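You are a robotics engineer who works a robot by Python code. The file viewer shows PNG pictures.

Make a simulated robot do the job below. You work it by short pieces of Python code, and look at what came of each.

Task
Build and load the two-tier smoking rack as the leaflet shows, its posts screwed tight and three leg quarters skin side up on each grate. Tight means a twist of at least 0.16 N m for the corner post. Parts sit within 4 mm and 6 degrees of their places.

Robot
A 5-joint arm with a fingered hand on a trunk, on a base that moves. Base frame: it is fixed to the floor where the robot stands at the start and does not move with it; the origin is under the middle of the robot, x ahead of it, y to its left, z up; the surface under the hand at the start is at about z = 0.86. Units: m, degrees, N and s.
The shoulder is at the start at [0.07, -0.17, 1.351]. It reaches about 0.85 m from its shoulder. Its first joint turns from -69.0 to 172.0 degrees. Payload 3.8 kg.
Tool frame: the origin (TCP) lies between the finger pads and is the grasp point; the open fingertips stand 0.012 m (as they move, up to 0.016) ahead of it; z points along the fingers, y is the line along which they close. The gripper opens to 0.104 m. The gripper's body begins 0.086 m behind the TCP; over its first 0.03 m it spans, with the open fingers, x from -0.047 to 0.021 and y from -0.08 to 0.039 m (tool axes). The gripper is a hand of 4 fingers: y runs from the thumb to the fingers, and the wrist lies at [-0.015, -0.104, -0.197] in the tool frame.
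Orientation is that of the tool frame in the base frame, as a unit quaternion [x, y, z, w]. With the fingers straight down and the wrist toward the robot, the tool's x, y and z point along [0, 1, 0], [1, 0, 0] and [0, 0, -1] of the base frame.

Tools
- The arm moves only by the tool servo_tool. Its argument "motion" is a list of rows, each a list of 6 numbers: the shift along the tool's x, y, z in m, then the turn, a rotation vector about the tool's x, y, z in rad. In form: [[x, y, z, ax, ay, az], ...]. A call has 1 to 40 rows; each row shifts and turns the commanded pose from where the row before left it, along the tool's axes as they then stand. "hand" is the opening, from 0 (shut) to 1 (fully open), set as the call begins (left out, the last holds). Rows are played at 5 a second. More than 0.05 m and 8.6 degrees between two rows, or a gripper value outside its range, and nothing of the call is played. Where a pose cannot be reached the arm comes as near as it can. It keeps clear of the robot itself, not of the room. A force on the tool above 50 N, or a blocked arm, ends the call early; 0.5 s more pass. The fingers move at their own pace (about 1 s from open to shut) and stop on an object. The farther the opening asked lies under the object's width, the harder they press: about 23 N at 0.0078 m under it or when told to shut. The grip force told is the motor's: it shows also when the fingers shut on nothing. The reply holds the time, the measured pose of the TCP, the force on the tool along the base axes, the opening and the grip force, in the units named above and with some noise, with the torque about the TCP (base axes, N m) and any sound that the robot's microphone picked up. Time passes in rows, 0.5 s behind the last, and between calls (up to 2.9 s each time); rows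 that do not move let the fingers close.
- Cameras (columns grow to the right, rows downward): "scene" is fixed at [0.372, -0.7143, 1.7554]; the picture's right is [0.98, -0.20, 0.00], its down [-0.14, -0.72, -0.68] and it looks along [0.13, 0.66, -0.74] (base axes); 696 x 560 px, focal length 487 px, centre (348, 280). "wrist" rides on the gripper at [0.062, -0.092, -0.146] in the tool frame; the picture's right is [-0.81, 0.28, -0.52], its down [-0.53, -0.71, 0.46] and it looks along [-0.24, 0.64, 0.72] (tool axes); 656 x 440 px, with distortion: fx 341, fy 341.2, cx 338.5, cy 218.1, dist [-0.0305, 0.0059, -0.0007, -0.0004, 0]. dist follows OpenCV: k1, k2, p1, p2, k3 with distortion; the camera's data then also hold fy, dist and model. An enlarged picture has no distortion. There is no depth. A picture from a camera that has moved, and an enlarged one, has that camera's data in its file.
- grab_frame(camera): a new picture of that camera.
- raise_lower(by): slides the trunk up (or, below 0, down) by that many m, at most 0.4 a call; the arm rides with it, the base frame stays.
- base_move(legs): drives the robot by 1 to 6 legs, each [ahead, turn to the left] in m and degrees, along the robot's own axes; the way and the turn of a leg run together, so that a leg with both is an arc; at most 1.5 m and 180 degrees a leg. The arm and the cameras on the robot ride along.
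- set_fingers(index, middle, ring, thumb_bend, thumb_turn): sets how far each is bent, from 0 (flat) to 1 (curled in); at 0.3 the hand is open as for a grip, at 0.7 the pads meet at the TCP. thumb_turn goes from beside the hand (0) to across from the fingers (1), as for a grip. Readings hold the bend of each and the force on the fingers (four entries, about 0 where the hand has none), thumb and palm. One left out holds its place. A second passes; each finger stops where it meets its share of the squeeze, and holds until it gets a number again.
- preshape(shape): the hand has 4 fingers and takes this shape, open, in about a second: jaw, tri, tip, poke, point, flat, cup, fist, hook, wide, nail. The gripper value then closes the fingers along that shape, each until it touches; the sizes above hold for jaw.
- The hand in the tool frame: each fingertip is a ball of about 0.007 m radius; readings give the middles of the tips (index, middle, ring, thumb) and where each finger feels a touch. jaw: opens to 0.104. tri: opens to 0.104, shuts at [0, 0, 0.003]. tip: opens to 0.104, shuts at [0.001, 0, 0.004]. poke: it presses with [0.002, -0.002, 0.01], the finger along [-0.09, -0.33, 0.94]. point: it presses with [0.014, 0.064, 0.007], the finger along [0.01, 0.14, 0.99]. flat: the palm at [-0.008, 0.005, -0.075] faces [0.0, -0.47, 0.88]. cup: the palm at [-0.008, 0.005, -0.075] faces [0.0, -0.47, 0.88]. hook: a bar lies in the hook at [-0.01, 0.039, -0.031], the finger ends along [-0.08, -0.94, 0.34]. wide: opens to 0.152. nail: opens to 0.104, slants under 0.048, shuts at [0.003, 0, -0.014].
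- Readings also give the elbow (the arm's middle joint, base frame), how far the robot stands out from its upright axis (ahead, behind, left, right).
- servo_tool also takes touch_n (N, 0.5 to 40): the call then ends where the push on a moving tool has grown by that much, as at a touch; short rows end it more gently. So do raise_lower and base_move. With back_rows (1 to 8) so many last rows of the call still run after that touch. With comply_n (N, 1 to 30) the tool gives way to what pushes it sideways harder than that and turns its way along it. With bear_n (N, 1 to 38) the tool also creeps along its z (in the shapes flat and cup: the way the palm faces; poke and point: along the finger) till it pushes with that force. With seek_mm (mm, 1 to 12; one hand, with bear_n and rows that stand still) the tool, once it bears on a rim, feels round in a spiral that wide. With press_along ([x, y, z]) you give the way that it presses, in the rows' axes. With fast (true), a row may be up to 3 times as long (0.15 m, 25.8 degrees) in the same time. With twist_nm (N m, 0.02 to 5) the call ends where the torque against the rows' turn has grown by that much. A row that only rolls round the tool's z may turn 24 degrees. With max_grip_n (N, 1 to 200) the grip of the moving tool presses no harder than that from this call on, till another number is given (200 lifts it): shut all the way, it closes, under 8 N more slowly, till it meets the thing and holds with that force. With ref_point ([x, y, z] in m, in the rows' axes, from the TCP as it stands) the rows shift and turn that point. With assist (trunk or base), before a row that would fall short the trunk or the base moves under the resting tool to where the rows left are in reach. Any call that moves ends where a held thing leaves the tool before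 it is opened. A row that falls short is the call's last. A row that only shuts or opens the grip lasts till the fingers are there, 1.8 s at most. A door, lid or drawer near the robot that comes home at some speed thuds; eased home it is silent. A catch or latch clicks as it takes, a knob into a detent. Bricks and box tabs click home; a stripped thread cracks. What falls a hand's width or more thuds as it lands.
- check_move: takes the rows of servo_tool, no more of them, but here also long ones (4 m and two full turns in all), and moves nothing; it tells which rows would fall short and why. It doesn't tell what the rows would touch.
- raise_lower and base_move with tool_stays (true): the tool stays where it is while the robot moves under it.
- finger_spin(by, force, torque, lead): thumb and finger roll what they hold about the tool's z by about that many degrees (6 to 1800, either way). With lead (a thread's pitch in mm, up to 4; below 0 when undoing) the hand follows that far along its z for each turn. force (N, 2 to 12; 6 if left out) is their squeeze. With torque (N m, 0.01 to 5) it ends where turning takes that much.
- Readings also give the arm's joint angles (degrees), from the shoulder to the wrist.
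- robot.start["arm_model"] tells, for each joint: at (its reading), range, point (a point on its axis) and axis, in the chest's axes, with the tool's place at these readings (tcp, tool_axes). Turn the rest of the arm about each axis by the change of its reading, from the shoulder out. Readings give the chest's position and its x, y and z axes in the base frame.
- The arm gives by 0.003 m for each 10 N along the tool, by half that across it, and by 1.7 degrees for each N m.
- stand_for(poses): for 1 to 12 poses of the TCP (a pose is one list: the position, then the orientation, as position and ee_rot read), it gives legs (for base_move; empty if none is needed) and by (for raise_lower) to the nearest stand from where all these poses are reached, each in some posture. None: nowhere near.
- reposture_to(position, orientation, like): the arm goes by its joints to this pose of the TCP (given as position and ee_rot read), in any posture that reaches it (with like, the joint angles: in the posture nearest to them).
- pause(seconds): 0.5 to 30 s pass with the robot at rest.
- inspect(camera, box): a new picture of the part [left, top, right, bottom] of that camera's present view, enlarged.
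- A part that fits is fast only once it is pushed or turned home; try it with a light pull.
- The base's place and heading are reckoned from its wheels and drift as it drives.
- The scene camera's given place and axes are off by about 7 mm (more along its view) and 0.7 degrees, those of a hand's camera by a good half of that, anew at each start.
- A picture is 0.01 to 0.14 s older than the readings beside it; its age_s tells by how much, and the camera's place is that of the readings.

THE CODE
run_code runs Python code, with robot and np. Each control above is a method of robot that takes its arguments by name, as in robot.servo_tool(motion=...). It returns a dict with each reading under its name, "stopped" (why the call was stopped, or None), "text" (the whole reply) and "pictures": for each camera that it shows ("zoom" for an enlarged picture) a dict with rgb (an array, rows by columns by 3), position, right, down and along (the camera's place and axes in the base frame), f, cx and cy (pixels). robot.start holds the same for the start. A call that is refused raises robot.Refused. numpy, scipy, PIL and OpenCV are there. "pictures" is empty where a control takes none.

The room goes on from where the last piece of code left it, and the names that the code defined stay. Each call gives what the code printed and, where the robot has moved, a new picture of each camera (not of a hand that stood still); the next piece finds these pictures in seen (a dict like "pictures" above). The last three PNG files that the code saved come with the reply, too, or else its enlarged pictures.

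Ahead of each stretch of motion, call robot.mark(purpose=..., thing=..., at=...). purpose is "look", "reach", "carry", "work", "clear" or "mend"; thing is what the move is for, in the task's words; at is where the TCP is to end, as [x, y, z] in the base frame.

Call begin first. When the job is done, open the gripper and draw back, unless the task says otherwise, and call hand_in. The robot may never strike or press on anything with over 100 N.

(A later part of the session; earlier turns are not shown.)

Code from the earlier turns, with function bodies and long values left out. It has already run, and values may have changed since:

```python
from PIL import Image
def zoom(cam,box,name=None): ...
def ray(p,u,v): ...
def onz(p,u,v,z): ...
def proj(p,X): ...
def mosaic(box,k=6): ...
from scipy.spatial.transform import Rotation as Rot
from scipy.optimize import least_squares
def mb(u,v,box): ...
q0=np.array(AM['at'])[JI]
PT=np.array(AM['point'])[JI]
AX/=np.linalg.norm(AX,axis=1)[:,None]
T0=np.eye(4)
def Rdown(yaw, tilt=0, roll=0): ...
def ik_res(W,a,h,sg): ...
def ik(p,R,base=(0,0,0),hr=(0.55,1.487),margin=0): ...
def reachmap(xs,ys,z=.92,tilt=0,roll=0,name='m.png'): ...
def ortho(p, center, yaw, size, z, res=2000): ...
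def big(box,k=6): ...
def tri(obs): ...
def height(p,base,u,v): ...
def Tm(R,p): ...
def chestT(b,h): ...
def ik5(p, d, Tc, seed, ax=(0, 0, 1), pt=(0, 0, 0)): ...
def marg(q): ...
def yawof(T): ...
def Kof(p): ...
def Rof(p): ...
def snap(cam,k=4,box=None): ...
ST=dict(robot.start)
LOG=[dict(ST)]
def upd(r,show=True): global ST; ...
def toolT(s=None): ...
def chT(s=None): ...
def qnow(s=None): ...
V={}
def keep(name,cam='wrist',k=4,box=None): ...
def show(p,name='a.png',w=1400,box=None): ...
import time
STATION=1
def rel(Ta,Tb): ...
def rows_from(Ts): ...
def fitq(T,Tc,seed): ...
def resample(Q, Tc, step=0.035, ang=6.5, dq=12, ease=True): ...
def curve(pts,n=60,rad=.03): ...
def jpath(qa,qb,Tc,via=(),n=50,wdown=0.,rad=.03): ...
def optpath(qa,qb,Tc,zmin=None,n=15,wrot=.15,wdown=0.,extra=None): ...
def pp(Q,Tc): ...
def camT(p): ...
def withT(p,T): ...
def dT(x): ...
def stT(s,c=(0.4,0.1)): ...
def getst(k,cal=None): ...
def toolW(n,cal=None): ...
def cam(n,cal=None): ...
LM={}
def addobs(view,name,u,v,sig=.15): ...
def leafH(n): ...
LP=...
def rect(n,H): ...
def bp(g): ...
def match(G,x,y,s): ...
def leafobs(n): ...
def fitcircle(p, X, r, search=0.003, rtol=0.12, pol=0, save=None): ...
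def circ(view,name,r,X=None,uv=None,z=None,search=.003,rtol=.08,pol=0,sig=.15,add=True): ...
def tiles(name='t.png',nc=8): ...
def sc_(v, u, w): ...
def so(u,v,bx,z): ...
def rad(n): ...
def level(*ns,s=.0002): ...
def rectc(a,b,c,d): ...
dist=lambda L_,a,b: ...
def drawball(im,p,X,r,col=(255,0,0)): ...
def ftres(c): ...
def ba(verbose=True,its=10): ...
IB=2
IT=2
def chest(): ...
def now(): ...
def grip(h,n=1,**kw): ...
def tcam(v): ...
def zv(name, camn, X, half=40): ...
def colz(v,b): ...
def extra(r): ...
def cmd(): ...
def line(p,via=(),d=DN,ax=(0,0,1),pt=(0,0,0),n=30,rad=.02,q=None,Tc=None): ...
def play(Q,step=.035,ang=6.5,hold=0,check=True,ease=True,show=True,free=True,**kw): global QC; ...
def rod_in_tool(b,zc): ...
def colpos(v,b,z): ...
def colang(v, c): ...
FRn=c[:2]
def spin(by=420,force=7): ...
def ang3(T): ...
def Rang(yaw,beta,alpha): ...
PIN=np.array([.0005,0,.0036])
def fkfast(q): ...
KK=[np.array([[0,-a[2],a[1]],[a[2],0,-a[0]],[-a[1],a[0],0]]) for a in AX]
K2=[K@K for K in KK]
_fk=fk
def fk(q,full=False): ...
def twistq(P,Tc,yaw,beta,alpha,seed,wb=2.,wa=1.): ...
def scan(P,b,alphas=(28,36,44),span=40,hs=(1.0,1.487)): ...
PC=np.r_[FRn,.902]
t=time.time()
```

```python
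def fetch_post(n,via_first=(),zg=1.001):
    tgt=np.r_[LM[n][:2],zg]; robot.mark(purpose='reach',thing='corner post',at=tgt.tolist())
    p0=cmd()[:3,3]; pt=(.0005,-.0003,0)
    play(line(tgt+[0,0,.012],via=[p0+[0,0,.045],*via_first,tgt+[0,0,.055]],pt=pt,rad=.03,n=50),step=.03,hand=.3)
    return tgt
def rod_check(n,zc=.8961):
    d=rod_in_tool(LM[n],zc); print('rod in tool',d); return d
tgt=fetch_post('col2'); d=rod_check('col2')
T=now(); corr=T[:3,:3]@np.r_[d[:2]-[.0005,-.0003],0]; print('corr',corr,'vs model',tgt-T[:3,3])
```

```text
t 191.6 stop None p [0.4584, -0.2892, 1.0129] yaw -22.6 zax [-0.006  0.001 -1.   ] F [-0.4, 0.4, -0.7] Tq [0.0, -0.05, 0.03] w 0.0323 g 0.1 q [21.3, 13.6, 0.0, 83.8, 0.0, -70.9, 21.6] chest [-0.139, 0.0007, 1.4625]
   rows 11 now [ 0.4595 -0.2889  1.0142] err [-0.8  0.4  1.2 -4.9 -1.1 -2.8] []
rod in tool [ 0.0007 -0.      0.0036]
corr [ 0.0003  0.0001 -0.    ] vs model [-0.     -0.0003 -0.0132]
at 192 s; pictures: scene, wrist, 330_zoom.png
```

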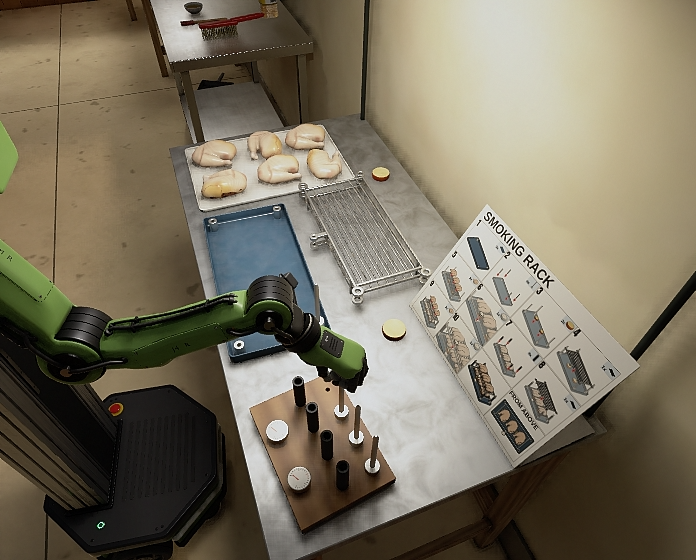

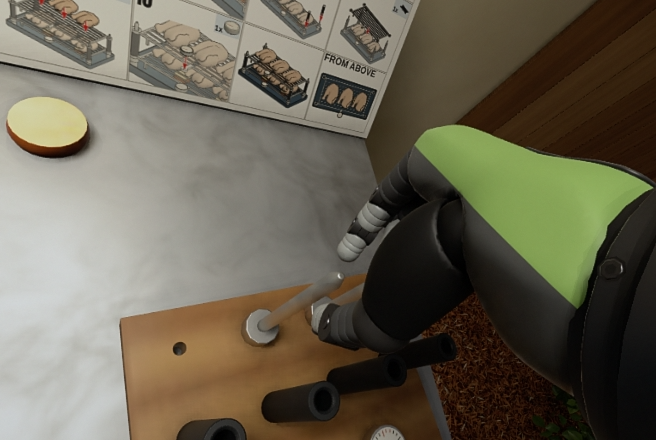

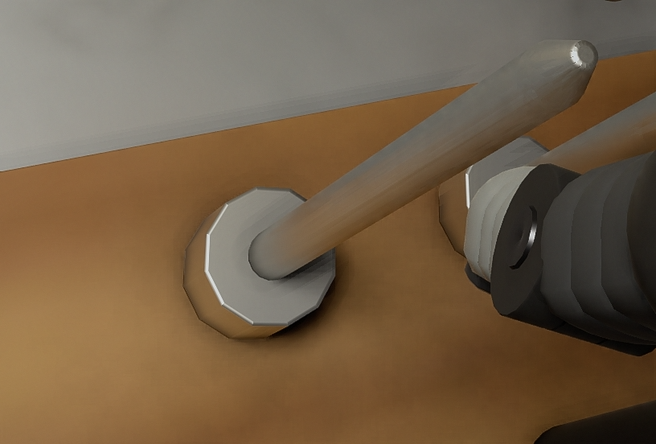

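```python
PT0=np.array([.0005,-.0025,.1043])
def axp(pt): a=pt-[.0005,-.0002,.0036]; return a/np.linalg.norm(a)
def take_post(tgt):
    play(line(tgt,pt=(.0005,-.0003,0)),step=.012,ease=False,hand=.2)
    grip(0,1,max_grip_n=9); z=now()[2,3]; return z-.8961
def measure_held(b,zc,pt):
    T=now(); X=(T@np.r_[pt,1])[:3]
    zv('sh','scene',X); zv('wh','wrist',X,45); Tw=toolW('wh')
    cw=circ('wh','held',.0133,X=(Tw@np.r_[pt,1])[:3],add=False,search=.005); ptn=(np.linalg.inv(Tw)@np.r_[cw,1])[:3]
    cs_=circ('sh','held',.0133,X=(T@np.r_[ptn,1])[:3],add=False,search=.005); bs=circ('sh','boss',.0107,X=LM[b],add=False); bw=circ('wh','boss',.0107,X=LM[b],add=False,search=.004); tiles()
    print('in tool',ptn,'model',(T@np.r_[ptn,1])[:3],'scene',cs_,'boss scene',bs,'LM',LM[b],'| rel scene',(cs_-bs)[:2],'rel wrist',(cw-bw)[:2])
    return ptn,cs_,bs,cw,bw
zr=take_post(tgt); PT0[2]=zr; print(zr)
robot.mark(purpose='carry',thing='corner post',at=[*LM['NR'][:2],1.016])
c0=(cmd()@np.r_[PT0,1])[:3]
play(line(np.r_[LM['NR'][:2],.936],via=[c0+[0,0,.05],[.44,-.19,.948],np.r_[LM['NR'][:2],.95]],pt=PT0,ax=axp(PT0),rad=.025,n=60),step=.025,hold=2)
res=measure_held('NR',.936,PT0)
```

```text
t 192.5 stop None p [0.4592, -0.2911, 1.0] yaw -22.0 zax [ 0.004 -0.002 -1.   ] F [0.3, -0.2, -0.4] Tq [0.0, -0.02, 0.01] w 0.0238 g 2.1 q [20.6, 13.5, 0.0, 82.0, 0.0, -67.7, 21.3] chest [-0.139, 0.0006, 1.4625]
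   rows 2 now [ 0.4599 -0.2899  1.0014] err [-0.1 -0.3  0.4  6.  -1.9  0.4] []
t 194.0 stop None p [0.4589, -0.2914, 1.0] yaw -22.2 zax [ 0.006 -0.001 -1.   ] F [0.8, -0.3, 0.9] Tq [-0.01, -0.02, 0.0] w 0.0024 g 9.4 q [20.6, 13.5, 0.0, 82.0, 0.0, -67.8, 21.3] chest [-0.1392, 0.0006, 1.4625]
    [8.8, 0.1, 0.0, 0.0, 8.0, 0.1] [[0.0024, 0.0087, 0.006], [-0.009, -0.0036, -0.052], [-0.0257, -0.0068, -0.0598], [-0.0004, -0.0105, 0.0028]] ['mean force: [-0.34, -0.18, 0.11]', 'touch: [[0.003, 0.0051, 0.0046], -, -, [0.0016, -0.0054, 0.0032]]']
0.10512199631462027
Traceback (most recent call last):
  File "code46", line 17, in <module>
    play(line(np.r_[LM['NR'][:2],.936],via=[c0+[0,0,.05],[.44,-.19,.948],np.r_[LM['NR'][:2],.95]],pt=PT0,ax=axp(PT0),rad=.025,n=60),step=.025,hold=2)
    ~~~~^^^^^^^^^^^^^^^^^^^^^^^^^^^^^^^^^^^^^^^^^^^^^^^^^^^^^^^^^^^^^^^^^^^^^^^^^^^^^^^^^^^^^^^^^^^^^^^^^^^^^^^^^^^^^^^^^^^^^^^^^^^^^^^^^^^^^^^^^^^^^
  File "code38", line 15, in play
    t=robot.check_move(motion=rows)['text']; assert t.startswith('every row'),t
                                                    ~~~~~~~~~~~~^^^^^^^^^^^^^
AssertionError: would fall short: row 14 (row 14: the arm would meet the robot's body; short by 0.006 m and 1.0 degrees; no clear posture reaches the last pose from here; it does with the base -0.1 m ahead and 0.0 to the left; with assist the robot looks for a place from which the rows are in reach)
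fingertips at the last pose, as now bent (base frame): [[0.282, -0.093, 1.036], [0.27, -0.107, 1.093], [0.271, -0.123, 1.101], [0.264, -0.099, 1.038]]
at 194 s; pictures: scene, wrist
```

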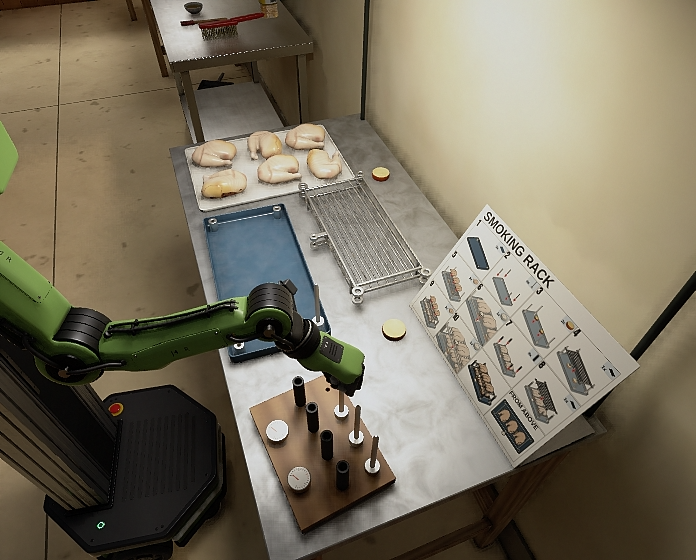

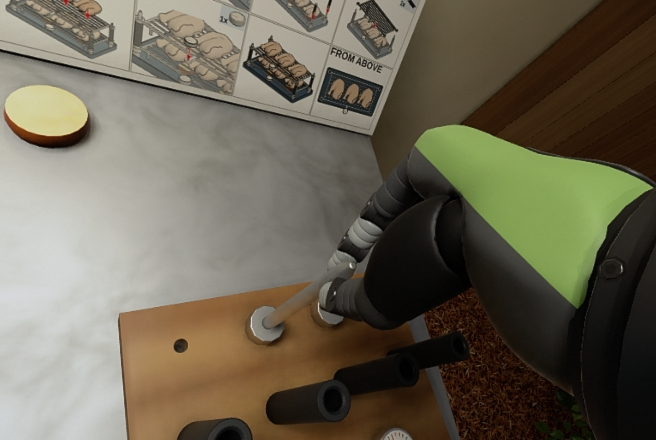

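```python
def base(legs,**kw):
    global STATION,IB
    r=upd(robot.base_move(legs=legs,**kw)); STATION+=1; IB=len(LOG)-1; print('   base',r['robot x, y, heading'],'chest yaw %.2f'%np.degrees(np.arctan2(chT()[1,0],chT()[0,0])),extra(r)); return r
def trunk(by,**kw):
    global IT
    r=upd(robot.raise_lower(by=float(by),**kw)); IT=len(LOG)-1; print('   trunk',extra(r)); return r
play(line(c0+[0,0,.05],pt=PT0,ax=axp(PT0)),step=.02)
base([[0,10]])
play(line(np.r_[LM['NR'][:2],.937],via=[np.r_[LM['NR'][:2],.95]],pt=PT0,ax=axp(PT0),rad=.025,n=60),step=.025,hold=2)
res=measure_held('NR',.936,PT0)
```

```text
t 195.2 stop None p [0.4576, -0.2888, 1.0513] yaw -23.0 zax [ 0.02  -0.008 -1.   ] F [-0.8, 0.5, -1.2] Tq [-0.02, -0.01, 0.04] w 0.0024 g 8.9 q [21.5, 14.4, 0.0, 90.7, 0.0, -76.6, 21.9] chest [-0.1388, 0.0006, 1.4625]
   rows 4 now [ 0.4575 -0.2887  1.0524] err [-0.2  0.3  1.2  0.2  0.2  0.3] ['touch: [[0.0027, 0.0049, 0.0036], -, -, [0.0017, -0.0044, 0.0028]]']
t 196.4 stop None p [0.4984, -0.1824, 1.0523] yaw -12.9 zax [ 0.02  -0.002 -1.   ] F [0.5, -1.4, -1.7] Tq [0.0, -0.01, -0.01] w 0.0024 g 9.3 q [21.5, 14.4, 0.0, 90.7, 0.0, -76.6, 21.9] chest [-0.1404, -0.0011, 1.4604]
   base [-0.14, 0.0002, 10.0] chest yaw 9.95 ['touch: [[0.0021, 0.0055, 0.003], -, -, [0.0021, -0.0053, 0.0026]]']
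t 199.5 stop None p [0.2735, -0.0977, 1.0403] yaw 7.4 zax [ 0.022  0.004 -1.   ] F [0.2, 0.2, -1.5] Tq [0.01, 0.0, -0.02] w 0.0024 g 8.7 q [-13.7, 2.6, 0.0, 132.6, 0.0, -80.7, 4.0] chest [-0.1403, -0.0001, 1.4621]
   rows 14 now [ 0.2728 -0.0974  1.0414] err [ 0.   1.1 -0.7 -0.4  0.9 -1.8] ['mean force: [0.07, 0.01, -1.37]', 'touch: [[0.0022, 0.0047, 0.004], -, -, [0.0023, -0.0041, 0.0029]]']
in tool [ 0.0016 -0.0046  0.1051] model [ 0.2704 -0.0962  0.9362] scene [ 0.2708 -0.0957  0.9362] boss scene [ 0.2732 -0.0971  0.8946] LM [ 0.2738 -0.0967  0.8946] | rel scene [-0.0024  0.0013] rel wrist [-0.0028  0.0013]
at 200 s; pictures: scene, wrist, t.png
```

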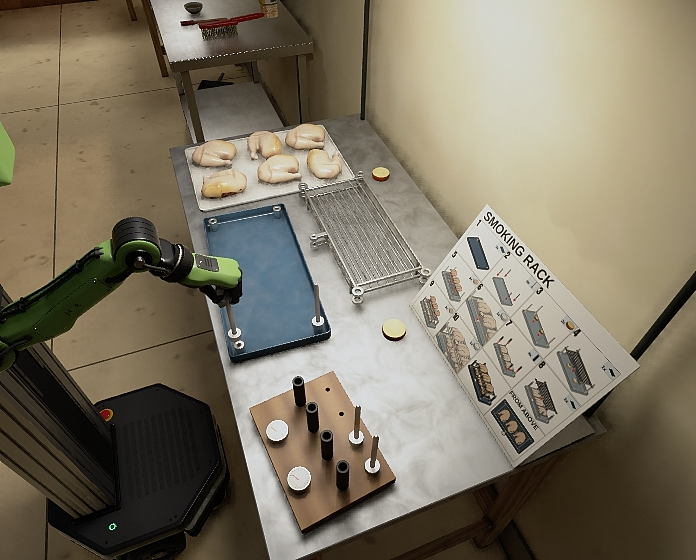

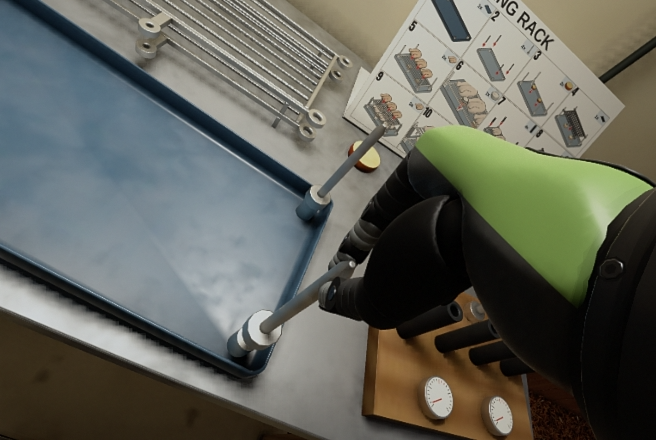

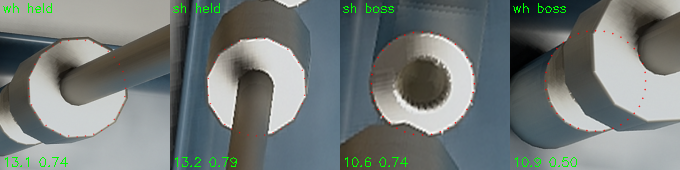

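```python
def insert(b,res,relv=None):
    global BOSS,AIM
    ptn,cs_,bs,cw,bw=res; T=now(); X=(T@np.r_[ptn,1])[:3]; relv=(cs_-bs)[:2] if relv is None else relv
    AIM=X[:2]-relv; BOSS=bs.copy()
    tch=np.array(ST['fingertips']); px=.5*(.0005+ptn[0]); ax=ptn-[ptn[0],-.0002,.0036]; ax/=np.linalg.norm(ax)
    r=play(line(np.r_[AIM,.909],via=[np.r_[AIM,.927]],ax=ax,pt=ptn,rad=.003),step=.004,touch_n=3,ease=False)
    X=(now()@np.r_[ptn,1])[:3]; zv('s8','scene',X); print('collar',X,colpos('s8',bs,X[2]),bs); return X
def square(z=None):
    p0=now()[:3,3]
    play(line(np.r_[AIM,p0[2]-.0036-.0005],pt=(.0009,-.0003,.0036)),step=.003,hold=2,bear_n=2,ease=False)
def hgt():
    zv('s8','scene',np.r_[BOSS[:2],.91]); LM['B_']=BOSS; h=colz('s8','B_'); c=colpos('s8',BOSS,BOSS[2]+h[0]/1e3); return float(h[0]),float(h[1]),float(colang('s8',c))
def spin(by=240,force=9,**kw):
    r=upd(robot.finger_spin(by=by,force=force,**kw),False); h=hgt(); print(r['clock'],extra(r),h,r['width'],now()[:3,3]); return r,h
X=insert('NR',res); show(V['s8'],'a.png',700)
if X[2]<.9155:
    robot.mark(purpose='work',thing='corner post',at=[*BOSS[:2],1.013]); square(); print(hgt()); spin(400,9)
```

```text
t 201.7 stop stopped in row 7: the force on the tool changed by as much as was asked; the commanded pose now lies on the row's line, as far along as the tool got p [0.2736, -0.1005, 1.0169] yaw 7.2 zax [ 0.041  0.007 -0.999] F [2.0, -1.6, -1.2] Tq [-0.02, -0.04, -0.04] w 0.004 g 9.1 q [-16.1, 3.0, 0.0, 129.0, 0.0, -73.6, 4.4] chest [-0.1398, -0.0006, 1.4621]
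   rows 7 now [ 0.2733 -0.0999  1.0179] err [ 0.8 -0.2  3.7 -1.6  1.4 -0.5] ['touch: [[0.0029, 0.0048, 0.0044], -, -, [0.0017, -0.0042, 0.0029]]', "stopped in row 7: the force on the tool changed by as much as was asked; the commanded pose now lies on the row's line, as far along as the tool got"]
collar [ 0.2729 -0.0985  0.9127] [ 0.2733 -0.0963  0.9127] [ 0.2732 -0.0971  0.8946]
t 202.6 stop None p [0.274, -0.1001, 1.0166] yaw 7.3 zax [ 0.004 -0.001 -1.   ] F [1.8, -2.7, 1.0] Tq [-0.01, -0.05, -0.04] w 0.0042 g 8.5 q [-14.4, 2.7, 0.0, 128.5, 0.0, -77.0, 4.1] chest [-0.1389, -0.0013, 1.4607]
   rows 3 now [ 0.2741 -0.0991  1.0175] err [ 0.8 -0.7  0.1  3.   2.   1.8] ['mean force: [1.25, -3.41, 1.74]', 'touch: [[0.0025, 0.005, 0.0038], -, -, [0.002, -0.0041, 0.003]]']
(19.3, 0.4, 12.0)
207.5 ['fingers rolled: 95.0', 'strokes: 2', 'stopped: it turns too hard, or the strokes slip, at about 0.06 N m'] (18.8, 0.4, 25.0) 0.0127 [ 0.2726 -0.0988  1.0168]
at 208 s; pictures: scene, wrist, a.png
```

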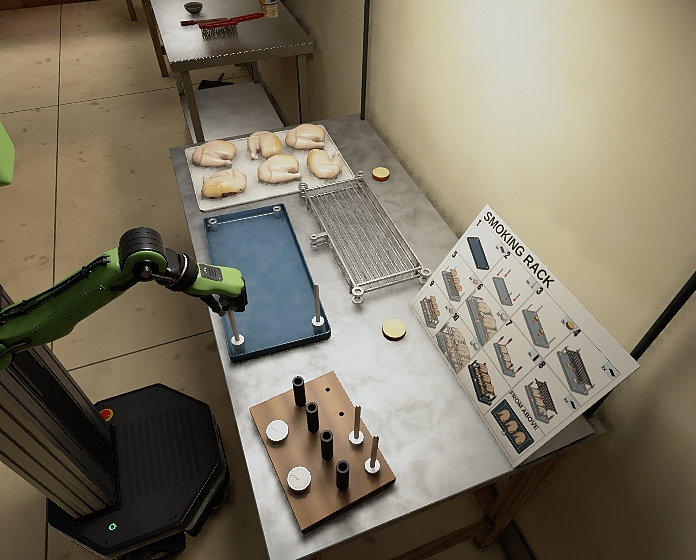

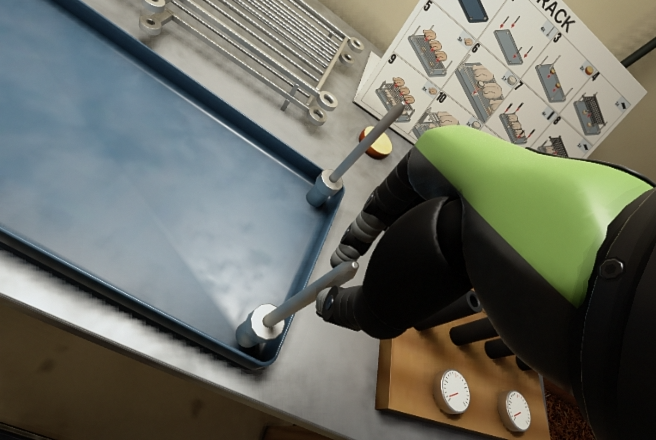

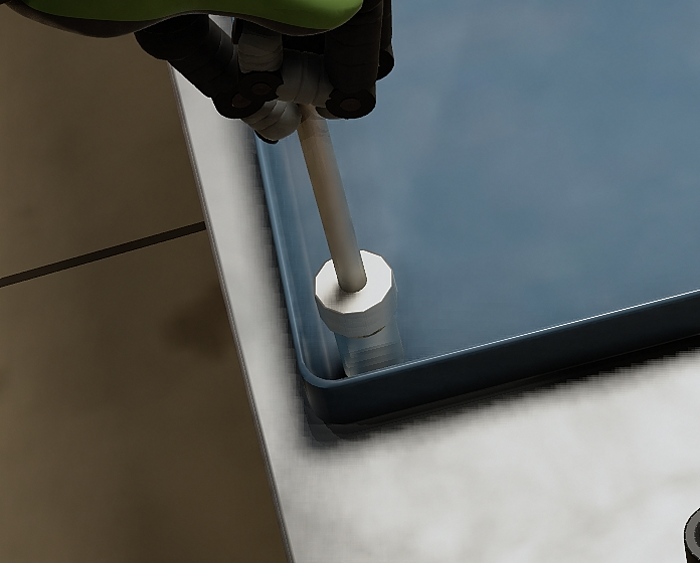

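```python
def rundown(h0,force=9,by=240,nmax=8):
    hp=h0
    for i in range(nmax):
        r,h=spin(by,force)
        st=r['stopped'] or ''
        if 'nothing' in st or r['width']<.005 or r['width']>.022: return h
        if h[0]<14.5 and hp-h[0]<.15 and st: print('seated'); return h
        if hp-h[0]<.05 and i>0: return h
        hp=h[0]
    return h
d=rod_in_tool(BOSS,BOSS[2]+.0188); print(d)
if abs(d[0]-.0005)<.0013: h=rundown(18.8,nmax=4)
```

```text
[0.0016 0.0005 0.0036]
224.6 ['mean force: [0.26, -0.62, -0.03]', 'fingers rolled: 251.0', 'strokes: 7'] (18.2, 0.4, 0.5) 0.0083 [ 0.2726 -0.0988  1.0174]
231.7 ['mean force: [0.8, -0.54, 0.35]', 'fingers rolled: 107.0', 'strokes: 2', 'stopped: it turns too hard, or the strokes slip, at about 0.06 N m'] (17.9, 0.3, 1.5) 0.0122 [ 0.2724 -0.0982  1.0174]
244.7 ['mean force: [1.1, -0.18, 0.12]', 'fingers rolled: 224.0', 'strokes: 5', 'stopped: it turns too hard, or the strokes slip, at about 0.04 N m'] (17.1, 0.4, 13.5) 0.014 [ 0.2723 -0.0982  1.0174]
261.5 ['mean force: [0.6, -0.74, 0.17]', 'fingers rolled: 243.0', 'strokes: 7'] (16.4, 0.4, 24.5) 0.0098 [ 0.2722 -0.0982  1.0174]
at 262 s; pictures: scene, wrist, 358_zoom.png, 360_zoom.png, 362_zoom.png
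```

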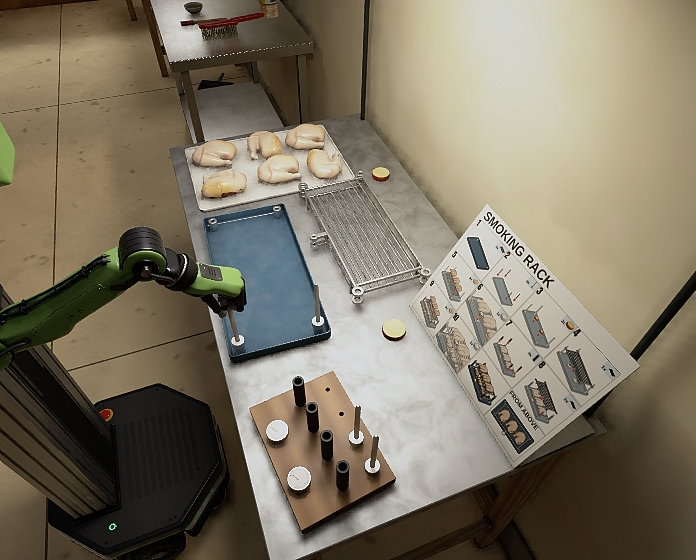

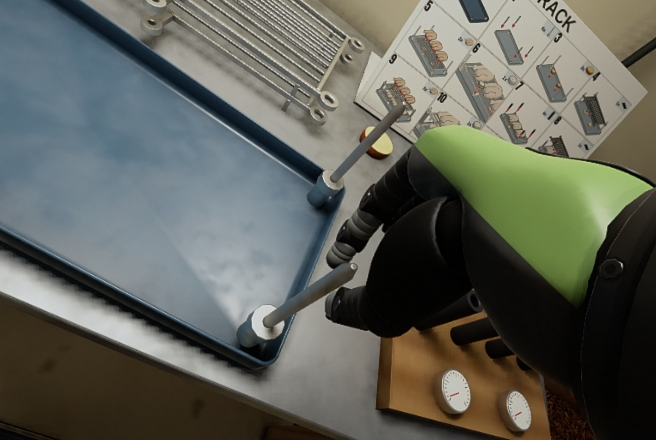

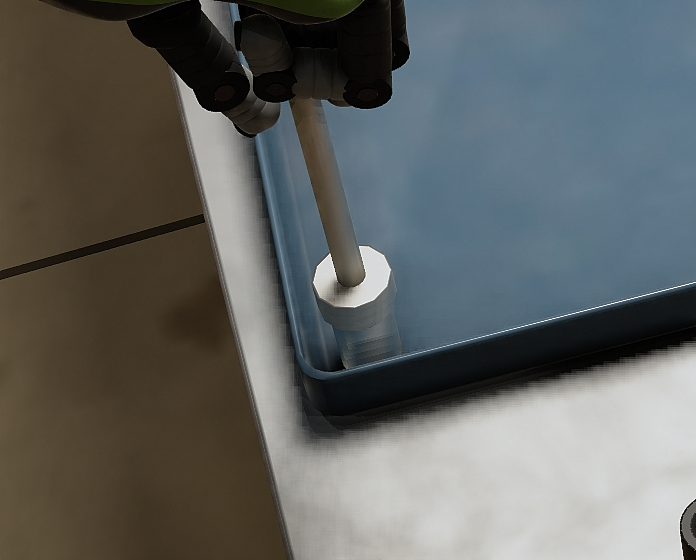

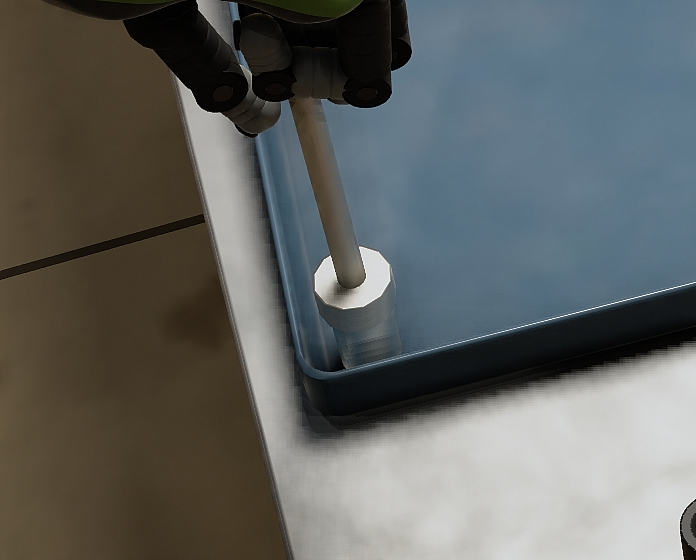

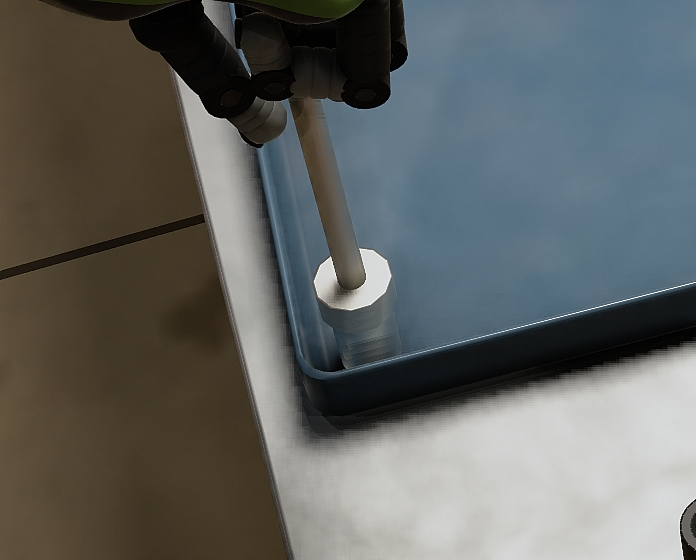

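```python
h=rundown(16.4,nmax=8); Image.new('RGB',(8,8)).save('a.png')
```

```text
270.5 ['mean force: [0.66, 0.42, 0.2]', 'fingers rolled: 123.0', 'strokes: 3', 'stopped: it turns too hard, or the strokes slip, at about 0.05 N m'] (16.1, 0.2, 28.5) 0.0126 [ 0.2722 -0.0983  1.0174]
287.5 ['mean force: [0.82, 0.11, 0.38]', 'fingers rolled: 243.0', 'strokes: 7'] (15.5, 0.2, 28.0) 0.0087 [ 0.2721 -0.0983  1.0174]
294.7 ['mean force: [0.14, -0.26, -0.07]', 'fingers rolled: 89.0', 'strokes: 2', 'stopped: it turns too hard, or the strokes slip, at about 0.06 N m'] (15.2, 0.3, 2.0) 0.0131 [ 0.2721 -0.0983  1.0174]
311.6 ['mean force: [1.0, 0.04, 0.09]', 'fingers rolled: 238.0', 'strokes: 7'] (14.6, 0.1, 7.0) 0.0103 [ 0.2721 -0.0983  1.0174]
318.6 ['mean force: [0.4, -0.49, 0.03]', 'fingers rolled: 80.0', 'strokes: 2', 'stopped: it turns too hard, or the strokes slip, at about 0.04 N m'] (14.3, 0.2, 1.0) 0.0139 [ 0.2721 -0.0983  1.0174]
325.9 ['mean force: [1.72, -0.01, 0.16]', 'fingers rolled: 76.0', 'strokes: 2', 'stopped: it turns too hard, or the strokes slip, at about 0.09 N m'] (14.2, 0.2, 6.0) 0.0147 [ 0.272  -0.0983  1.0174]
seated
at 326 s; pictures: scene, wrist, a.png
```

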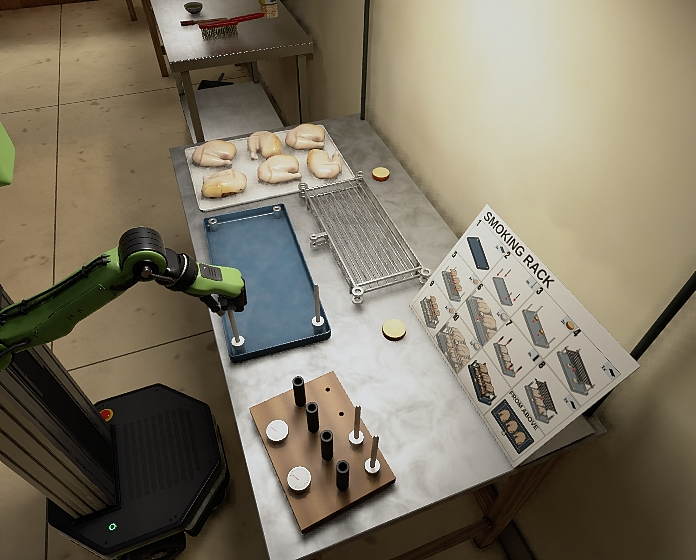

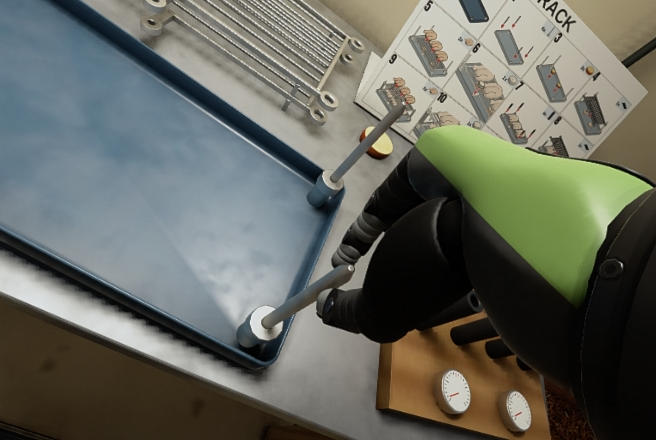

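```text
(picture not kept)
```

```python
QC=qnow().copy()
POSTS={'FR':np.r_[FRn,.8945],'NR':np.r_[BOSS[:2],.8945]}
for n in('FL','NL'): POSTS[n]=LM[n].copy()
ZT=.860
def handsph(w=.045,shape='tip'):
    y=w/2+.007
    S=[(0,y,.003,.008),(0,-y,.003,.008),(.004,y+.012,-.018,.011),(.008,min(.062,y+.022),-.042,.012),(.010,.045,-.07,.013),(0,-y-.010,-.018,.012),(0,-y-.014,-.04,.013),(.002,-.045,-.07,.018),(.004,-.055,-.095,.02)]
    if shape=='tip': S+=[(-.010,.02,-.035,.012),(-.028,.02,-.04,.012),(-.01,.042,-.045,.012),(-.03,.04,-.05,.012),(-.009,-.003,-.047,.009),(-.026,-.006,-.054,.009)]
    else: S+=[(-.011,y,.003,.008),(-.028,y,0,.008),(-.012,y+.012,-.018,.011),(-.03,y+.012,-.02,.011),(-.012,min(.062,y+.022),-.042,.012),(-.033,min(.06,y+.02),-.045,.012)]
    for x in(-.028,.004): S+=[(x,.022,-.085,.02),(x,-.005,-.10,.021),(x,-.03,-.115,.022)]
    S+=[(-.015,-.054,-.13,.04),(-.015,-.076,-.16,.045),(-.015,-.104,-.197,.052),(.062,-.092,-.146,.022)]
    return np.array(S)
def spheres(q,Tc,HS):
    T,pts=fk(q,True); T=Tc@T; pts=[Tc[:3,:3]@p+Tc[:3,3] for p in pts]
    A_=[np.r_[pts[3]+(pts[2]-pts[3])*s,.05+.012*s] for s in np.linspace(.2,1,6)]+[np.r_[pts[2]+(pts[1]-pts[2])*s,.065] for s in(.25,.5)]
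    return np.vstack([np.c_[HS[:,:3]@T[:3,:3].T+T[:3,3],HS[:,3]],A_])
def cyl_d(S,c,r,z0,z1):
    dr=np.hypot(S[:,0]-c[0],S[:,1]-c[1])-r; dz=np.maximum(z0-S[:,2],S[:,2]-z1)
    return np.where((dr>0)&(dz>0),np.hypot(dr,dz),np.maximum(dr,dz))-S[:,3]
def box_d(S,c,yaw,hx,hy,z0,z1):
    cs,sn=np.cos(np.radians(yaw)),np.sin(np.radians(yaw)); dx,dy=S[:,0]-c[0],S[:,1]-c[1]
    d=np.stack([np.abs(dx*cs+dy*sn)-hx,np.abs(-dx*sn+dy*cs)-hy,np.maximum(z0-S[:,2],S[:,2]-z1)],1)
    return np.linalg.norm(np.maximum(d,0),axis=1)+np.minimum(d.max(1),0)-S[:,3]
LF=np.array([LP[i] for i in range(4)])
def leaf_d(S):
    e1=LF[2]-LF[3]; e2=LF[0]-LF[3]; l1,l2=np.linalg.norm(e1),np.linalg.norm(e2); e1/=l1; e2/=l2; D=S[:,:3]-LF[3]
    return np.linalg.norm(D-np.outer(np.clip(D@e1,0,l1),e1)-np.outer(np.clip(D@e2,0,l2),e2),axis=1)-S[:,3]-.004
ENV={'table':lambda S:box_d(S,(.54,.16),9.7,.36,.67,.80,ZT),'leaf':leaf_d,
     'tray':lambda S:box_d(S,np.mean([LM[n] for n in POSTS],0),6.9,.11,.235,ZT,.886),
     'grates':lambda S:box_d(S,(LM['g1']+LM['g3'])/2,9.6,.10,.225,ZT,.917),
     'meat':lambda S:box_d(S,(.40,.60),8,.235,.15,ZT,.925)}
for n in POSTS: ENV['p'+n]=(lambda n:lambda S:cyl_d(S,POSTS[n],.005,.89,1.03))(n)
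for i in'1234': ENV['sl'+i]=(lambda n:lambda S:cyl_d(S,LM[n],.011,.88,.963))('sl'+i)
for i in'34': ENV['col'+i]=(lambda n:lambda S:cyl_d(S,LM[n],.006,.88,1.018))('col'+i)
def clear(q,Tc,HS,skip=()):
    S=spheres(q,Tc,HS); d={n:f(S).min() for n,f in ENV.items() if n not in skip}; n=min(d,key=d.get); return round(float(d[n]),4),n
def selfd(q):
    # crude: elbow against the column and chest
    e=fk(q,True)[1][2]; return max(abs(e[1])-.135,e[0]-.16)
HS45=handsph(.045)
def scan2(n,b,alphas=(28,33,38),span=44,skip=()):
    P=np.r_[POSTS[n][:2],.902]; out=[]
    for al in alphas:
        for yaw in range(-180,180,8):
            R=Rang(yaw,0,al)
            for h,q,m in ik(P-R@PIN,R,b,hr=(1.1,1.487),margin=5):
                Tc=chestT(b,h); qs=[twistq(P,Tc,yaw+d,0,al,q) for d in(span/2,-span/2)]; an=[ang3(Tc@fk(x)) for x in qs]+[ang3(Tc@fk(q))]
                mm=min(marg(x) for x in qs); cl=min(clear(x,Tc,HS45,skip) for x in qs+[q]); an=np.array(an)
                if mm>3 and cl[0]>0.002: out.append((round(np.ptp(an[:,1])*2+np.ptp(an[:,2]),1),al,yaw,round(h,3),q.round(0),round(mm),cl,np.round(an[:2],0).tolist()))
    return sorted(out,key=lambda o:o[0])
for n,ths in dict(FR=(40,48,56),NR=(30,40,48,56),FL=(70,80,90),NL=(80,90,100)).items():
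    for th in ths:
        print(n,th)
        for o in scan2(n,(-.14,0,th),skip=('col3','col4'))[:3]: print('  ',o)
```

```text
FR 40
   (np.float64(8.7), 28, 100, np.float64(1.131), array([-53., 122.,  65.,  82.,  88.]), 4, (0.0082, 'tray'), [[122.0, 0.0, 28.0], [78.0, 1.0, 35.0]])
   (np.float64(14.9), 28, 92, np.float64(1.15), array([-51., 119.,  68.,  75.,  92.]), 7, (0.0079, 'tray'), [[114.0, -1.0, 25.0], [70.0, 1.0, 38.0]])
   (np.float64(15.0), 33, 92, np.float64(1.1), array([-48., 120.,  64.,  85.,  99.]), 9, (0.0079, 'tray'), [[114.0, -1.0, 31.0], [70.0, 1.0, 43.0]])
FR 48
   (np.float64(5.3), 28, -52, np.float64(1.345), array([-32.,  55., 116., -80., 143.]), 14, (0.003, 'pNR'), [[-30.0, -0.0, 25.0], [-74.0, -1.0, 26.0]])
   (np.float64(23.0), 28, 76, np.float64(1.261), array([-56., 100.,  69.,  60.,  93.]), 4, (0.0074, 'pFR'), [[98.0, -1.0, 21.0], [54.0, -0.0, 41.0]])
   (np.float64(23.7), 33, 76, np.float64(1.235), array([-54., 101.,  66.,  67.,  98.]), 4, (0.0077, 'tray'), [[98.0, -1.0, 26.0], [54.0, -0.0, 47.0]])
FR 56
   (np.float64(5.6), 28, -76, np.float64(1.396), array([-27.,  46., 105., -93., 157.]), 7, (0.008, 'tray'), [[-54.0, -1.0, 26.0], [-98.0, 0.0, 30.0]])
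   (np.float64(5.9), 28, -84, np.float64(1.401), array([-22.,  42., 101., -98., 159.]), 3, (0.008, 'tray'), [[-62.0, -0.0, 26.0], [-106.0, 1.0, 30.0]])
   (np.float64(6.4), 28, -68, np.float64(1.392), array([-32.,  49., 108., -87., 157.]), 10, (0.008, 'tray'), [[-46.0, -1.0, 25.0], [-90.0, 0.0, 29.0]])
NR 30
   (np.float64(17.8), 33, 84, np.float64(1.258), array([-58., 115., 102.,  43.,  87.]), 4, (0.0078, 'tray'), [[106.0, -1.0, 28.0], [62.0, 1.0, 43.0]])
   (np.float64(17.9), 28, 84, np.float64(1.275), array([-59., 114., 105.,  36.,  83.]), 3, (0.0078, 'tray'), [[106.0, -1.0, 23.0], [62.0, 0.0, 38.0]])
   (np.float64(21.4), 28, 76, np.float64(1.285), array([-58., 109., 106.,  31.,  86.]), 4, (0.0077, 'tray'), [[98.0, -1.0, 21.0], [54.0, 0.0, 40.0]])
NR 40
   (np.float64(44.2), 38, 44, np.float64(1.365), array([-58.,  74.,  99.,  25.,  93.]), 3, (0.0067, 'tray'), [[66.0, -0.0, 23.0], [22.0, -2.0, 62.0]])
   (np.float64(62.2), 38, 36, np.float64(1.38), array([-57.,  68.,  99.,  20.,  93.]), 6, (0.0056, 'tray'), [[58.0, 2.0, 19.0], [14.0, -4.0, 69.0]])
NR 48
   (np.float64(70.1), 38, 36, np.float64(1.423), array([-57.,  57.,  89.,  26.,  89.]), 5, (0.0043, 'pNR'), [[58.0, 3.0, 18.0], [14.0, -5.0, 73.0]])
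NR 56
   (np.float64(63.6), 38, 36, np.float64(1.463), array([-55.,  48.,  77.,  33.,  86.]), 6, (0.0032, 'pNR'), [[58.0, 3.0, 17.0], [14.0, 1.0, 74.0]])
FL 70
   (np.float64(19.6), 33, 44, np.float64(1.205), array([-40., 105., 105.,  -8., 146.]), 6, (0.0053, 'pFL'), [[66.0, -1.0, 19.0], [22.0, 1.0, 35.0]])
   (np.float64(30.1), 38, 44, np.float64(1.197), array([-38., 101., 104.,  -3., 145.]), 22, (0.0039, 'grates'), [[66.0, -1.0, 22.0], [22.0, 1.0, 48.0]])
FL 80
   (np.float64(12.9), 38, 4, np.float64(1.299), array([-31.,  66., 113., -54., 140.]), 21, (0.0078, 'tray'), [[26.0, 0.0, 29.0], [-18.0, -2.0, 34.0]])
   (np.float64(13.1), 33, 28, np.float64(1.309), array([-41.,  79., 104., -26., 137.]), 27, (0.0059, 'tray'), [[50.0, 5.0, 32.0], [6.0, 1.0, 36.0]])
   (np.float64(16.9), 38, -12, np.float64(1.277), array([-21.,  56., 118., -76., 137.]), 12, (0.0059, 'tray'), [[10.0, 0.0, 35.0], [-34.0, -5.0, 31.0]])
FL 90
   (np.float64(3.3), 28, -12, np.float64(1.383), array([-28.,  53., 103., -69., 140.]), 25, (0.0026, 'pNL'), [[10.0, -0.0, 27.0], [-34.0, -1.0, 26.0]])
   (np.float64(4.0), 28, -20, np.float64(1.379), array([-24.,  50., 103., -78., 141.]), 18, (0.0036, 'pNL'), [[2.0, -0.0, 28.0], [-42.0, -1.0, 26.0]])
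   (np.float64(4.3), 28, -4, np.float64(1.383), array([-33.,  57., 103., -61., 140.]), 23, (0.0082, 'tray'), [[18.0, -1.0, 25.0], [-26.0, -0.0, 27.0]])
NL 80
   (np.float64(15.4), 33, 52, np.float64(1.299), array([-44.,  73., 125., -29., 115.]), 11, (0.0052, 'tray'), [[74.0, 6.0, 31.0], [30.0, -0.0, 32.0]])
   (np.float64(15.7), 28, 60, np.float64(1.291), array([-47.,  83., 125., -27., 116.]), 12, (0.0062, 'tray'), [[82.0, 4.0, 24.0], [38.0, 1.0, 32.0]])
   (np.float64(25.3), 28, 124, np.float64(1.22), array([-49., 116., 101.,  39.,  98.]), 14, (0.0058, 'pNL'), [[146.0, -1.0, 20.0], [102.0, 0.0, 42.0]])
NL 90
   (np.float64(22.6), 28, 124, np.float64(1.303), array([-58., 101.,  94.,  37.,  89.]), 3, (0.0076, 'pNL'), [[146.0, -1.0, 21.0], [102.0, -0.0, 41.0]])
   (np.float64(26.5), 28, 116, np.float64(1.315), array([-57.,  97.,  96.,  31.,  91.]), 5, (0.0044, 'pNL'), [[138.0, -1.0, 19.0], [94.0, -1.0, 43.0]])
   (np.float64(26.8), 33, 116, np.float64(1.3), array([-56.,  97.,  93.,  38.,  95.]), 5, (0.0077, 'tray'), [[138.0, -1.0, 24.0], [94.0, -0.0, 48.0]])
NL 100
   (np.float64(45.9), 33, 100, np.float64(1.384), array([-57.,  73.,  87.,  30.,  92.]), 4, (0.0029, 'tray'), [[122.0, 0.0, 18.0], [78.0, -3.0, 57.0]])
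at 326 s; pictures: none, as the robot has not moved
```

```python
for b in [(-.14,0,10),(-.14,0,18),(-.14,0,25),(-.14,0,32),(-.21,-.08,48),(-.24,-.11,48),(-.21,-.08,38)]:
    print(b)
    for o in scan2('NR',b,alphas=(28,33,38,44),span=40,skip=('col3',))[:4]: print('  ',o)
```

```text
(-0.14, 0, 10)
(-0.14, 0, 18)
   (np.float64(28.8), 33, 12, np.float64(1.242), array([-46.,  90., 135., -23., 117.]), 4, (0.0052, 'tray'), [[32.0, 8.0, 27.0], [-8.0, 1.0, 40.0]])
   (np.float64(32.4), 33, 68, np.float64(1.145), array([-39., 123., 114.,  38., 108.]), 13, (0.0064, 'pNR'), [[88.0, -1.0, 20.0], [48.0, 0.0, 51.0]])
   (np.float64(33.1), 33, 60, np.float64(1.176), array([-42., 118., 116.,  29., 109.]), 18, (0.0051, 'pNR'), [[80.0, -1.0, 19.0], [40.0, -0.0, 51.0]])
   (np.float64(34.6), 33, 52, np.float64(1.198), array([-44., 114., 119.,  21., 110.]), 22, (0.0034, 'pNR'), [[72.0, -0.0, 18.0], [32.0, -0.0, 52.0]])
(-0.14, 0, 25)
   (np.float64(2.5), 28, 4, np.float64(1.303), array([-48.,  70., 133., -35., 103.]), 5, (0.008, 'tray'), [[24.0, -0.0, 28.0], [-16.0, -1.0, 27.0]])
   (np.float64(11.4), 28, 100, np.float64(1.205), array([-53., 131., 105.,  49.,  81.]), 5, (0.008, 'tray'), [[120.0, -1.0, 26.0], [80.0, 1.0, 35.0]])
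   (np.float64(13.8), 28, 12, np.float64(1.304), array([-50.,  76., 130., -26., 103.]), 7, (0.0064, 'tray'), [[32.0, 5.0, 25.0], [-8.0, 0.0, 28.0]])
   (np.float64(15.9), 28, 92, np.float64(1.217), array([-53., 126., 107.,  44.,  85.]), 10, (0.0079, 'tray'), [[112.0, -1.0, 24.0], [72.0, 1.0, 37.0]])
(-0.14, 0, 32)
   (np.float64(19.0), 33, 76, np.float64(1.284), array([-59., 107., 103.,  37.,  88.]), 3, (0.0078, 'tray'), [[96.0, -1.0, 27.0], [56.0, 0.0, 43.0]])
   (np.float64(19.4), 38, 76, np.float64(1.266), array([-58., 108., 100.,  44.,  92.]), 4, (0.0047, 'sl1'), [[96.0, -1.0, 32.0], [56.0, 0.0, 49.0]])
   (np.float64(21.8), 28, 68, np.float64(1.308), array([-59., 101., 107.,  25.,  87.]), 4, (0.0068, 'pNR'), [[88.0, -1.0, 20.0], [48.0, -0.0, 40.0]])
   (np.float64(22.0), 33, 68, np.float64(1.295), array([-59., 102., 104.,  32.,  91.]), 4, (0.0078, 'tray'), [[88.0, -1.0, 25.0], [48.0, 0.0, 45.0]])
(-0.21, -0.08, 48)
   (np.float64(22.5), 28, 76, np.float64(1.319), array([-58.,  96.,  94.,  34.,  89.]), 4, (0.0066, 'pNR'), [[96.0, -1.0, 20.0], [56.0, -0.0, 41.0]])
   (np.float64(22.7), 33, 76, np.float64(1.303), array([-58.,  97.,  92.,  41.,  93.]), 4, (0.0078, 'tray'), [[96.0, -1.0, 25.0], [56.0, -0.0, 46.0]])
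   (np.float64(26.2), 28, 68, np.float64(1.331), array([-57.,  92.,  96.,  28.,  92.]), 5, (0.0035, 'pNR'), [[88.0, -1.0, 18.0], [48.0, -1.0, 43.0]])
   (np.float64(26.5), 33, 68, np.float64(1.317), array([-56.,  92.,  93.,  35.,  95.]), 5, (0.0077, 'tray'), [[88.0, -1.0, 24.0], [48.0, -1.0, 48.0]])
(-0.24, -0.11, 48)
   (np.float64(13.4), 33, 100, np.float64(1.22), array([-56., 115.,  84.,  62.,  90.]), 4, (0.0079, 'tray'), [[120.0, -1.0, 30.0], [80.0, 1.0, 41.0]])
   (np.float64(13.7), 28, 100, np.float64(1.245), array([-57., 115.,  86.,  54.,  86.]), 4, (0.0079, 'tray'), [[120.0, -1.0, 25.0], [80.0, 1.0, 36.0]])
   (np.float64(17.6), 28, 92, np.float64(1.257), array([-56., 110.,  88.,  49.,  89.]), 5, (0.0078, 'tray'), [[112.0, -1.0, 23.0], [72.0, 0.0, 38.0]])
   (np.float64(17.8), 33, 92, np.float64(1.235), array([-55., 111.,  86.,  56.,  94.]), 6, (0.0078, 'tray'), [[112.0, -1.0, 28.0], [72.0, 0.0, 43.0]])
(-0.21, -0.08, 38)
   (np.float64(2.6), 28, 12, np.float64(1.304), array([-46.,  76., 126., -31., 114.]), 12, (0.0083, 'tray'), [[32.0, 1.0, 28.0], [-8.0, 1.0, 29.0]])
   (np.float64(8.7), 28, 4, np.float64(1.296), array([-44.,  73., 130., -41., 116.]), 9, (0.0064, 'pNR'), [[24.0, -0.0, 20.0], [-16.0, -0.0, 28.0]])
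   (np.float64(8.9), 28, 108, np.float64(1.185), array([-52., 128.,  93.,  59.,  84.]), 8, (0.0076, 'pFR'), [[128.0, -0.0, 27.0], [88.0, 1.0, 35.0]])
   (np.float64(14.3), 28, 100, np.float64(1.198), array([-51., 124.,  95.,  53.,  88.]), 10, (0.0079, 'tray'), [[120.0, -1.0, 25.0], [80.0, 1.0, 36.0]])
at 326 s; pictures: none, as the robot has not moved
```

```python
def twistpath(n,Tc,y0,y1,al,seed,P=None,n_=21):
    P=np.r_[POSTS[n][:2],.902] if P is None else P; ys=np.linspace(y0,y1,n_); m=n_//2; Q=[None]*n_
    Q[m]=twistq(P,Tc,ys[m],0,al,seed)
    for i in range(m+1,n_): Q[i]=twistq(P,Tc,ys[i],0,al,Q[i-1])
    for i in range(m-1,-1,-1): Q[i]=twistq(P,Tc,ys[i],0,al,Q[i+1])
    return np.array(Q)
def rep(Q,Tc,skip=(),HS=None,k=4):
    for q in Q[::k]: print('  ',q.round(0),(Tc@fk(q))[:3,3].round(3),np.round(ang3(Tc@fk(q)),1),round(marg(q)),clear(q,Tc,HS45 if HS is None else HS,skip))
for th,h,al in((25,1.303,28),(26,1.305,30),(27,1.315,30),(26,1.30,31)):
    Tc=chestT((-.14,0,th),h); print(th,h,al); rep(twistpath('NR',Tc,24,-20,al,np.array([-48.,70,133,-35,103])),Tc,skip=('tray',))
```

```text
25 1.303 28
   [-51.  84. 125. -13. 102.] [ 0.274 -0.099  0.905] [24.   0.2 28.3] 15 (0.0165, 'pNR')
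   [-50.  79. 129. -24. 103.] [ 0.274 -0.099  0.905] [15.2 -0.2 27.3] 15 (0.0165, 'pNR')
   [-49.  72. 132. -32. 103.] [ 0.273 -0.099  0.905] [ 6.4 -0.  28. ] 12 (0.0165, 'pNR')
   [-46.  63. 135. -41. 101.] [ 0.273 -0.099  0.905] [-2.4  0.1 28.5] 9 (0.0165, 'pNR')
   [-43.  53. 138. -52.  97.] [ 0.273 -0.099  0.905] [-11.2  -0.1  27.8] 6 (0.0165, 'pNR')
   [-38.  43. 140. -64.  93.] [ 0.273 -0.099  0.905] [-20.   -1.7  26. ] 4 (0.0164, 'pNR')
26 1.305 30
   [-53.  87. 128. -22. 103.] [ 0.274 -0.099  0.905] [24.  -1.6 22.5] 13 (0.0104, 'pNR')
   [-51.  81. 131. -29. 104.] [ 0.274 -0.099  0.905] [15.2 -1.2 24. ] 13 (0.013, 'pNR')
   [-50.  73. 133. -35. 104.] [ 0.273 -0.099  0.905] [ 6.4 -0.9 25.7] 11 (0.0159, 'pNR')
   [-47.  64. 135. -43. 103.] [ 0.273 -0.099  0.905] [-2.4 -0.8 26.9] 9 (0.0165, 'pNR')
   [-44.  55. 138. -53. 100.] [ 0.273 -0.099  0.905] [-11.2  -1.1  27. ] 6 (0.0165, 'pNR')
   [-39.  45. 140. -63.  97.] [ 0.273 -0.099  0.905] [-20.   -2.5  26.1] 4 (0.0165, 'pNR')
27 1.315 30
   [-53.  84. 125. -17. 102.] [ 0.274 -0.099  0.905] [24.  -1.9 25. ] 13 (0.0147, 'pNR')
   [-52.  78. 129. -27. 102.] [ 0.274 -0.099  0.905] [15.2 -1.4 24.6] 14 (0.014, 'pNR')
   [-50.  71. 132. -35. 103.] [ 0.273 -0.099  0.905] [ 6.4 -1.1 25.5] 12 (0.0155, 'pNR')
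   [-47.  62. 134. -43. 101.] [ 0.273 -0.099  0.905] [-2.4 -1.2 26.1] 10 (0.0165, 'pNR')
   [-44.  54. 137. -53.  99.] [ 0.273 -0.099  0.905] [-11.2  -1.7  26. ] 7 (0.0163, 'pNR')
   [-40.  45. 139. -63.  97.] [ 0.273 -0.099  0.905] [-20.   -3.3  25.2] 5 (0.0149, 'pNR')
26 1.3 31
   [-53.  89. 131. -28. 102.] [ 0.274 -0.099  0.905] [24.  -1.4 18.7] 13 (0.004, 'pNR')
   [-52.  83. 133. -32. 105.] [ 0.274 -0.099  0.905] [15.2 -1.3 21.7] 11 (0.0091, 'pNR')
   [-50.  75. 135. -38. 106.] [ 0.273 -0.099  0.905] [ 6.4 -1.2 24.3] 9 (0.0136, 'pNR')
   [-47.  67. 137. -45. 105.] [ 0.273 -0.099  0.905] [-2.4 -1.1 26.3] 7 (0.0165, 'pNR')
   [-44.  57. 139. -53. 102.] [ 0.273 -0.099  0.905] [-11.2  -1.3  27. ] 5 (0.0165, 'pNR')
   [-40.  47. 141. -64.  98.] [ 0.273 -0.099  0.905] [-20.   -2.6  26.5] 3 (0.0165, 'pNR')
at 326 s; pictures: none, as the robot has not moved
```

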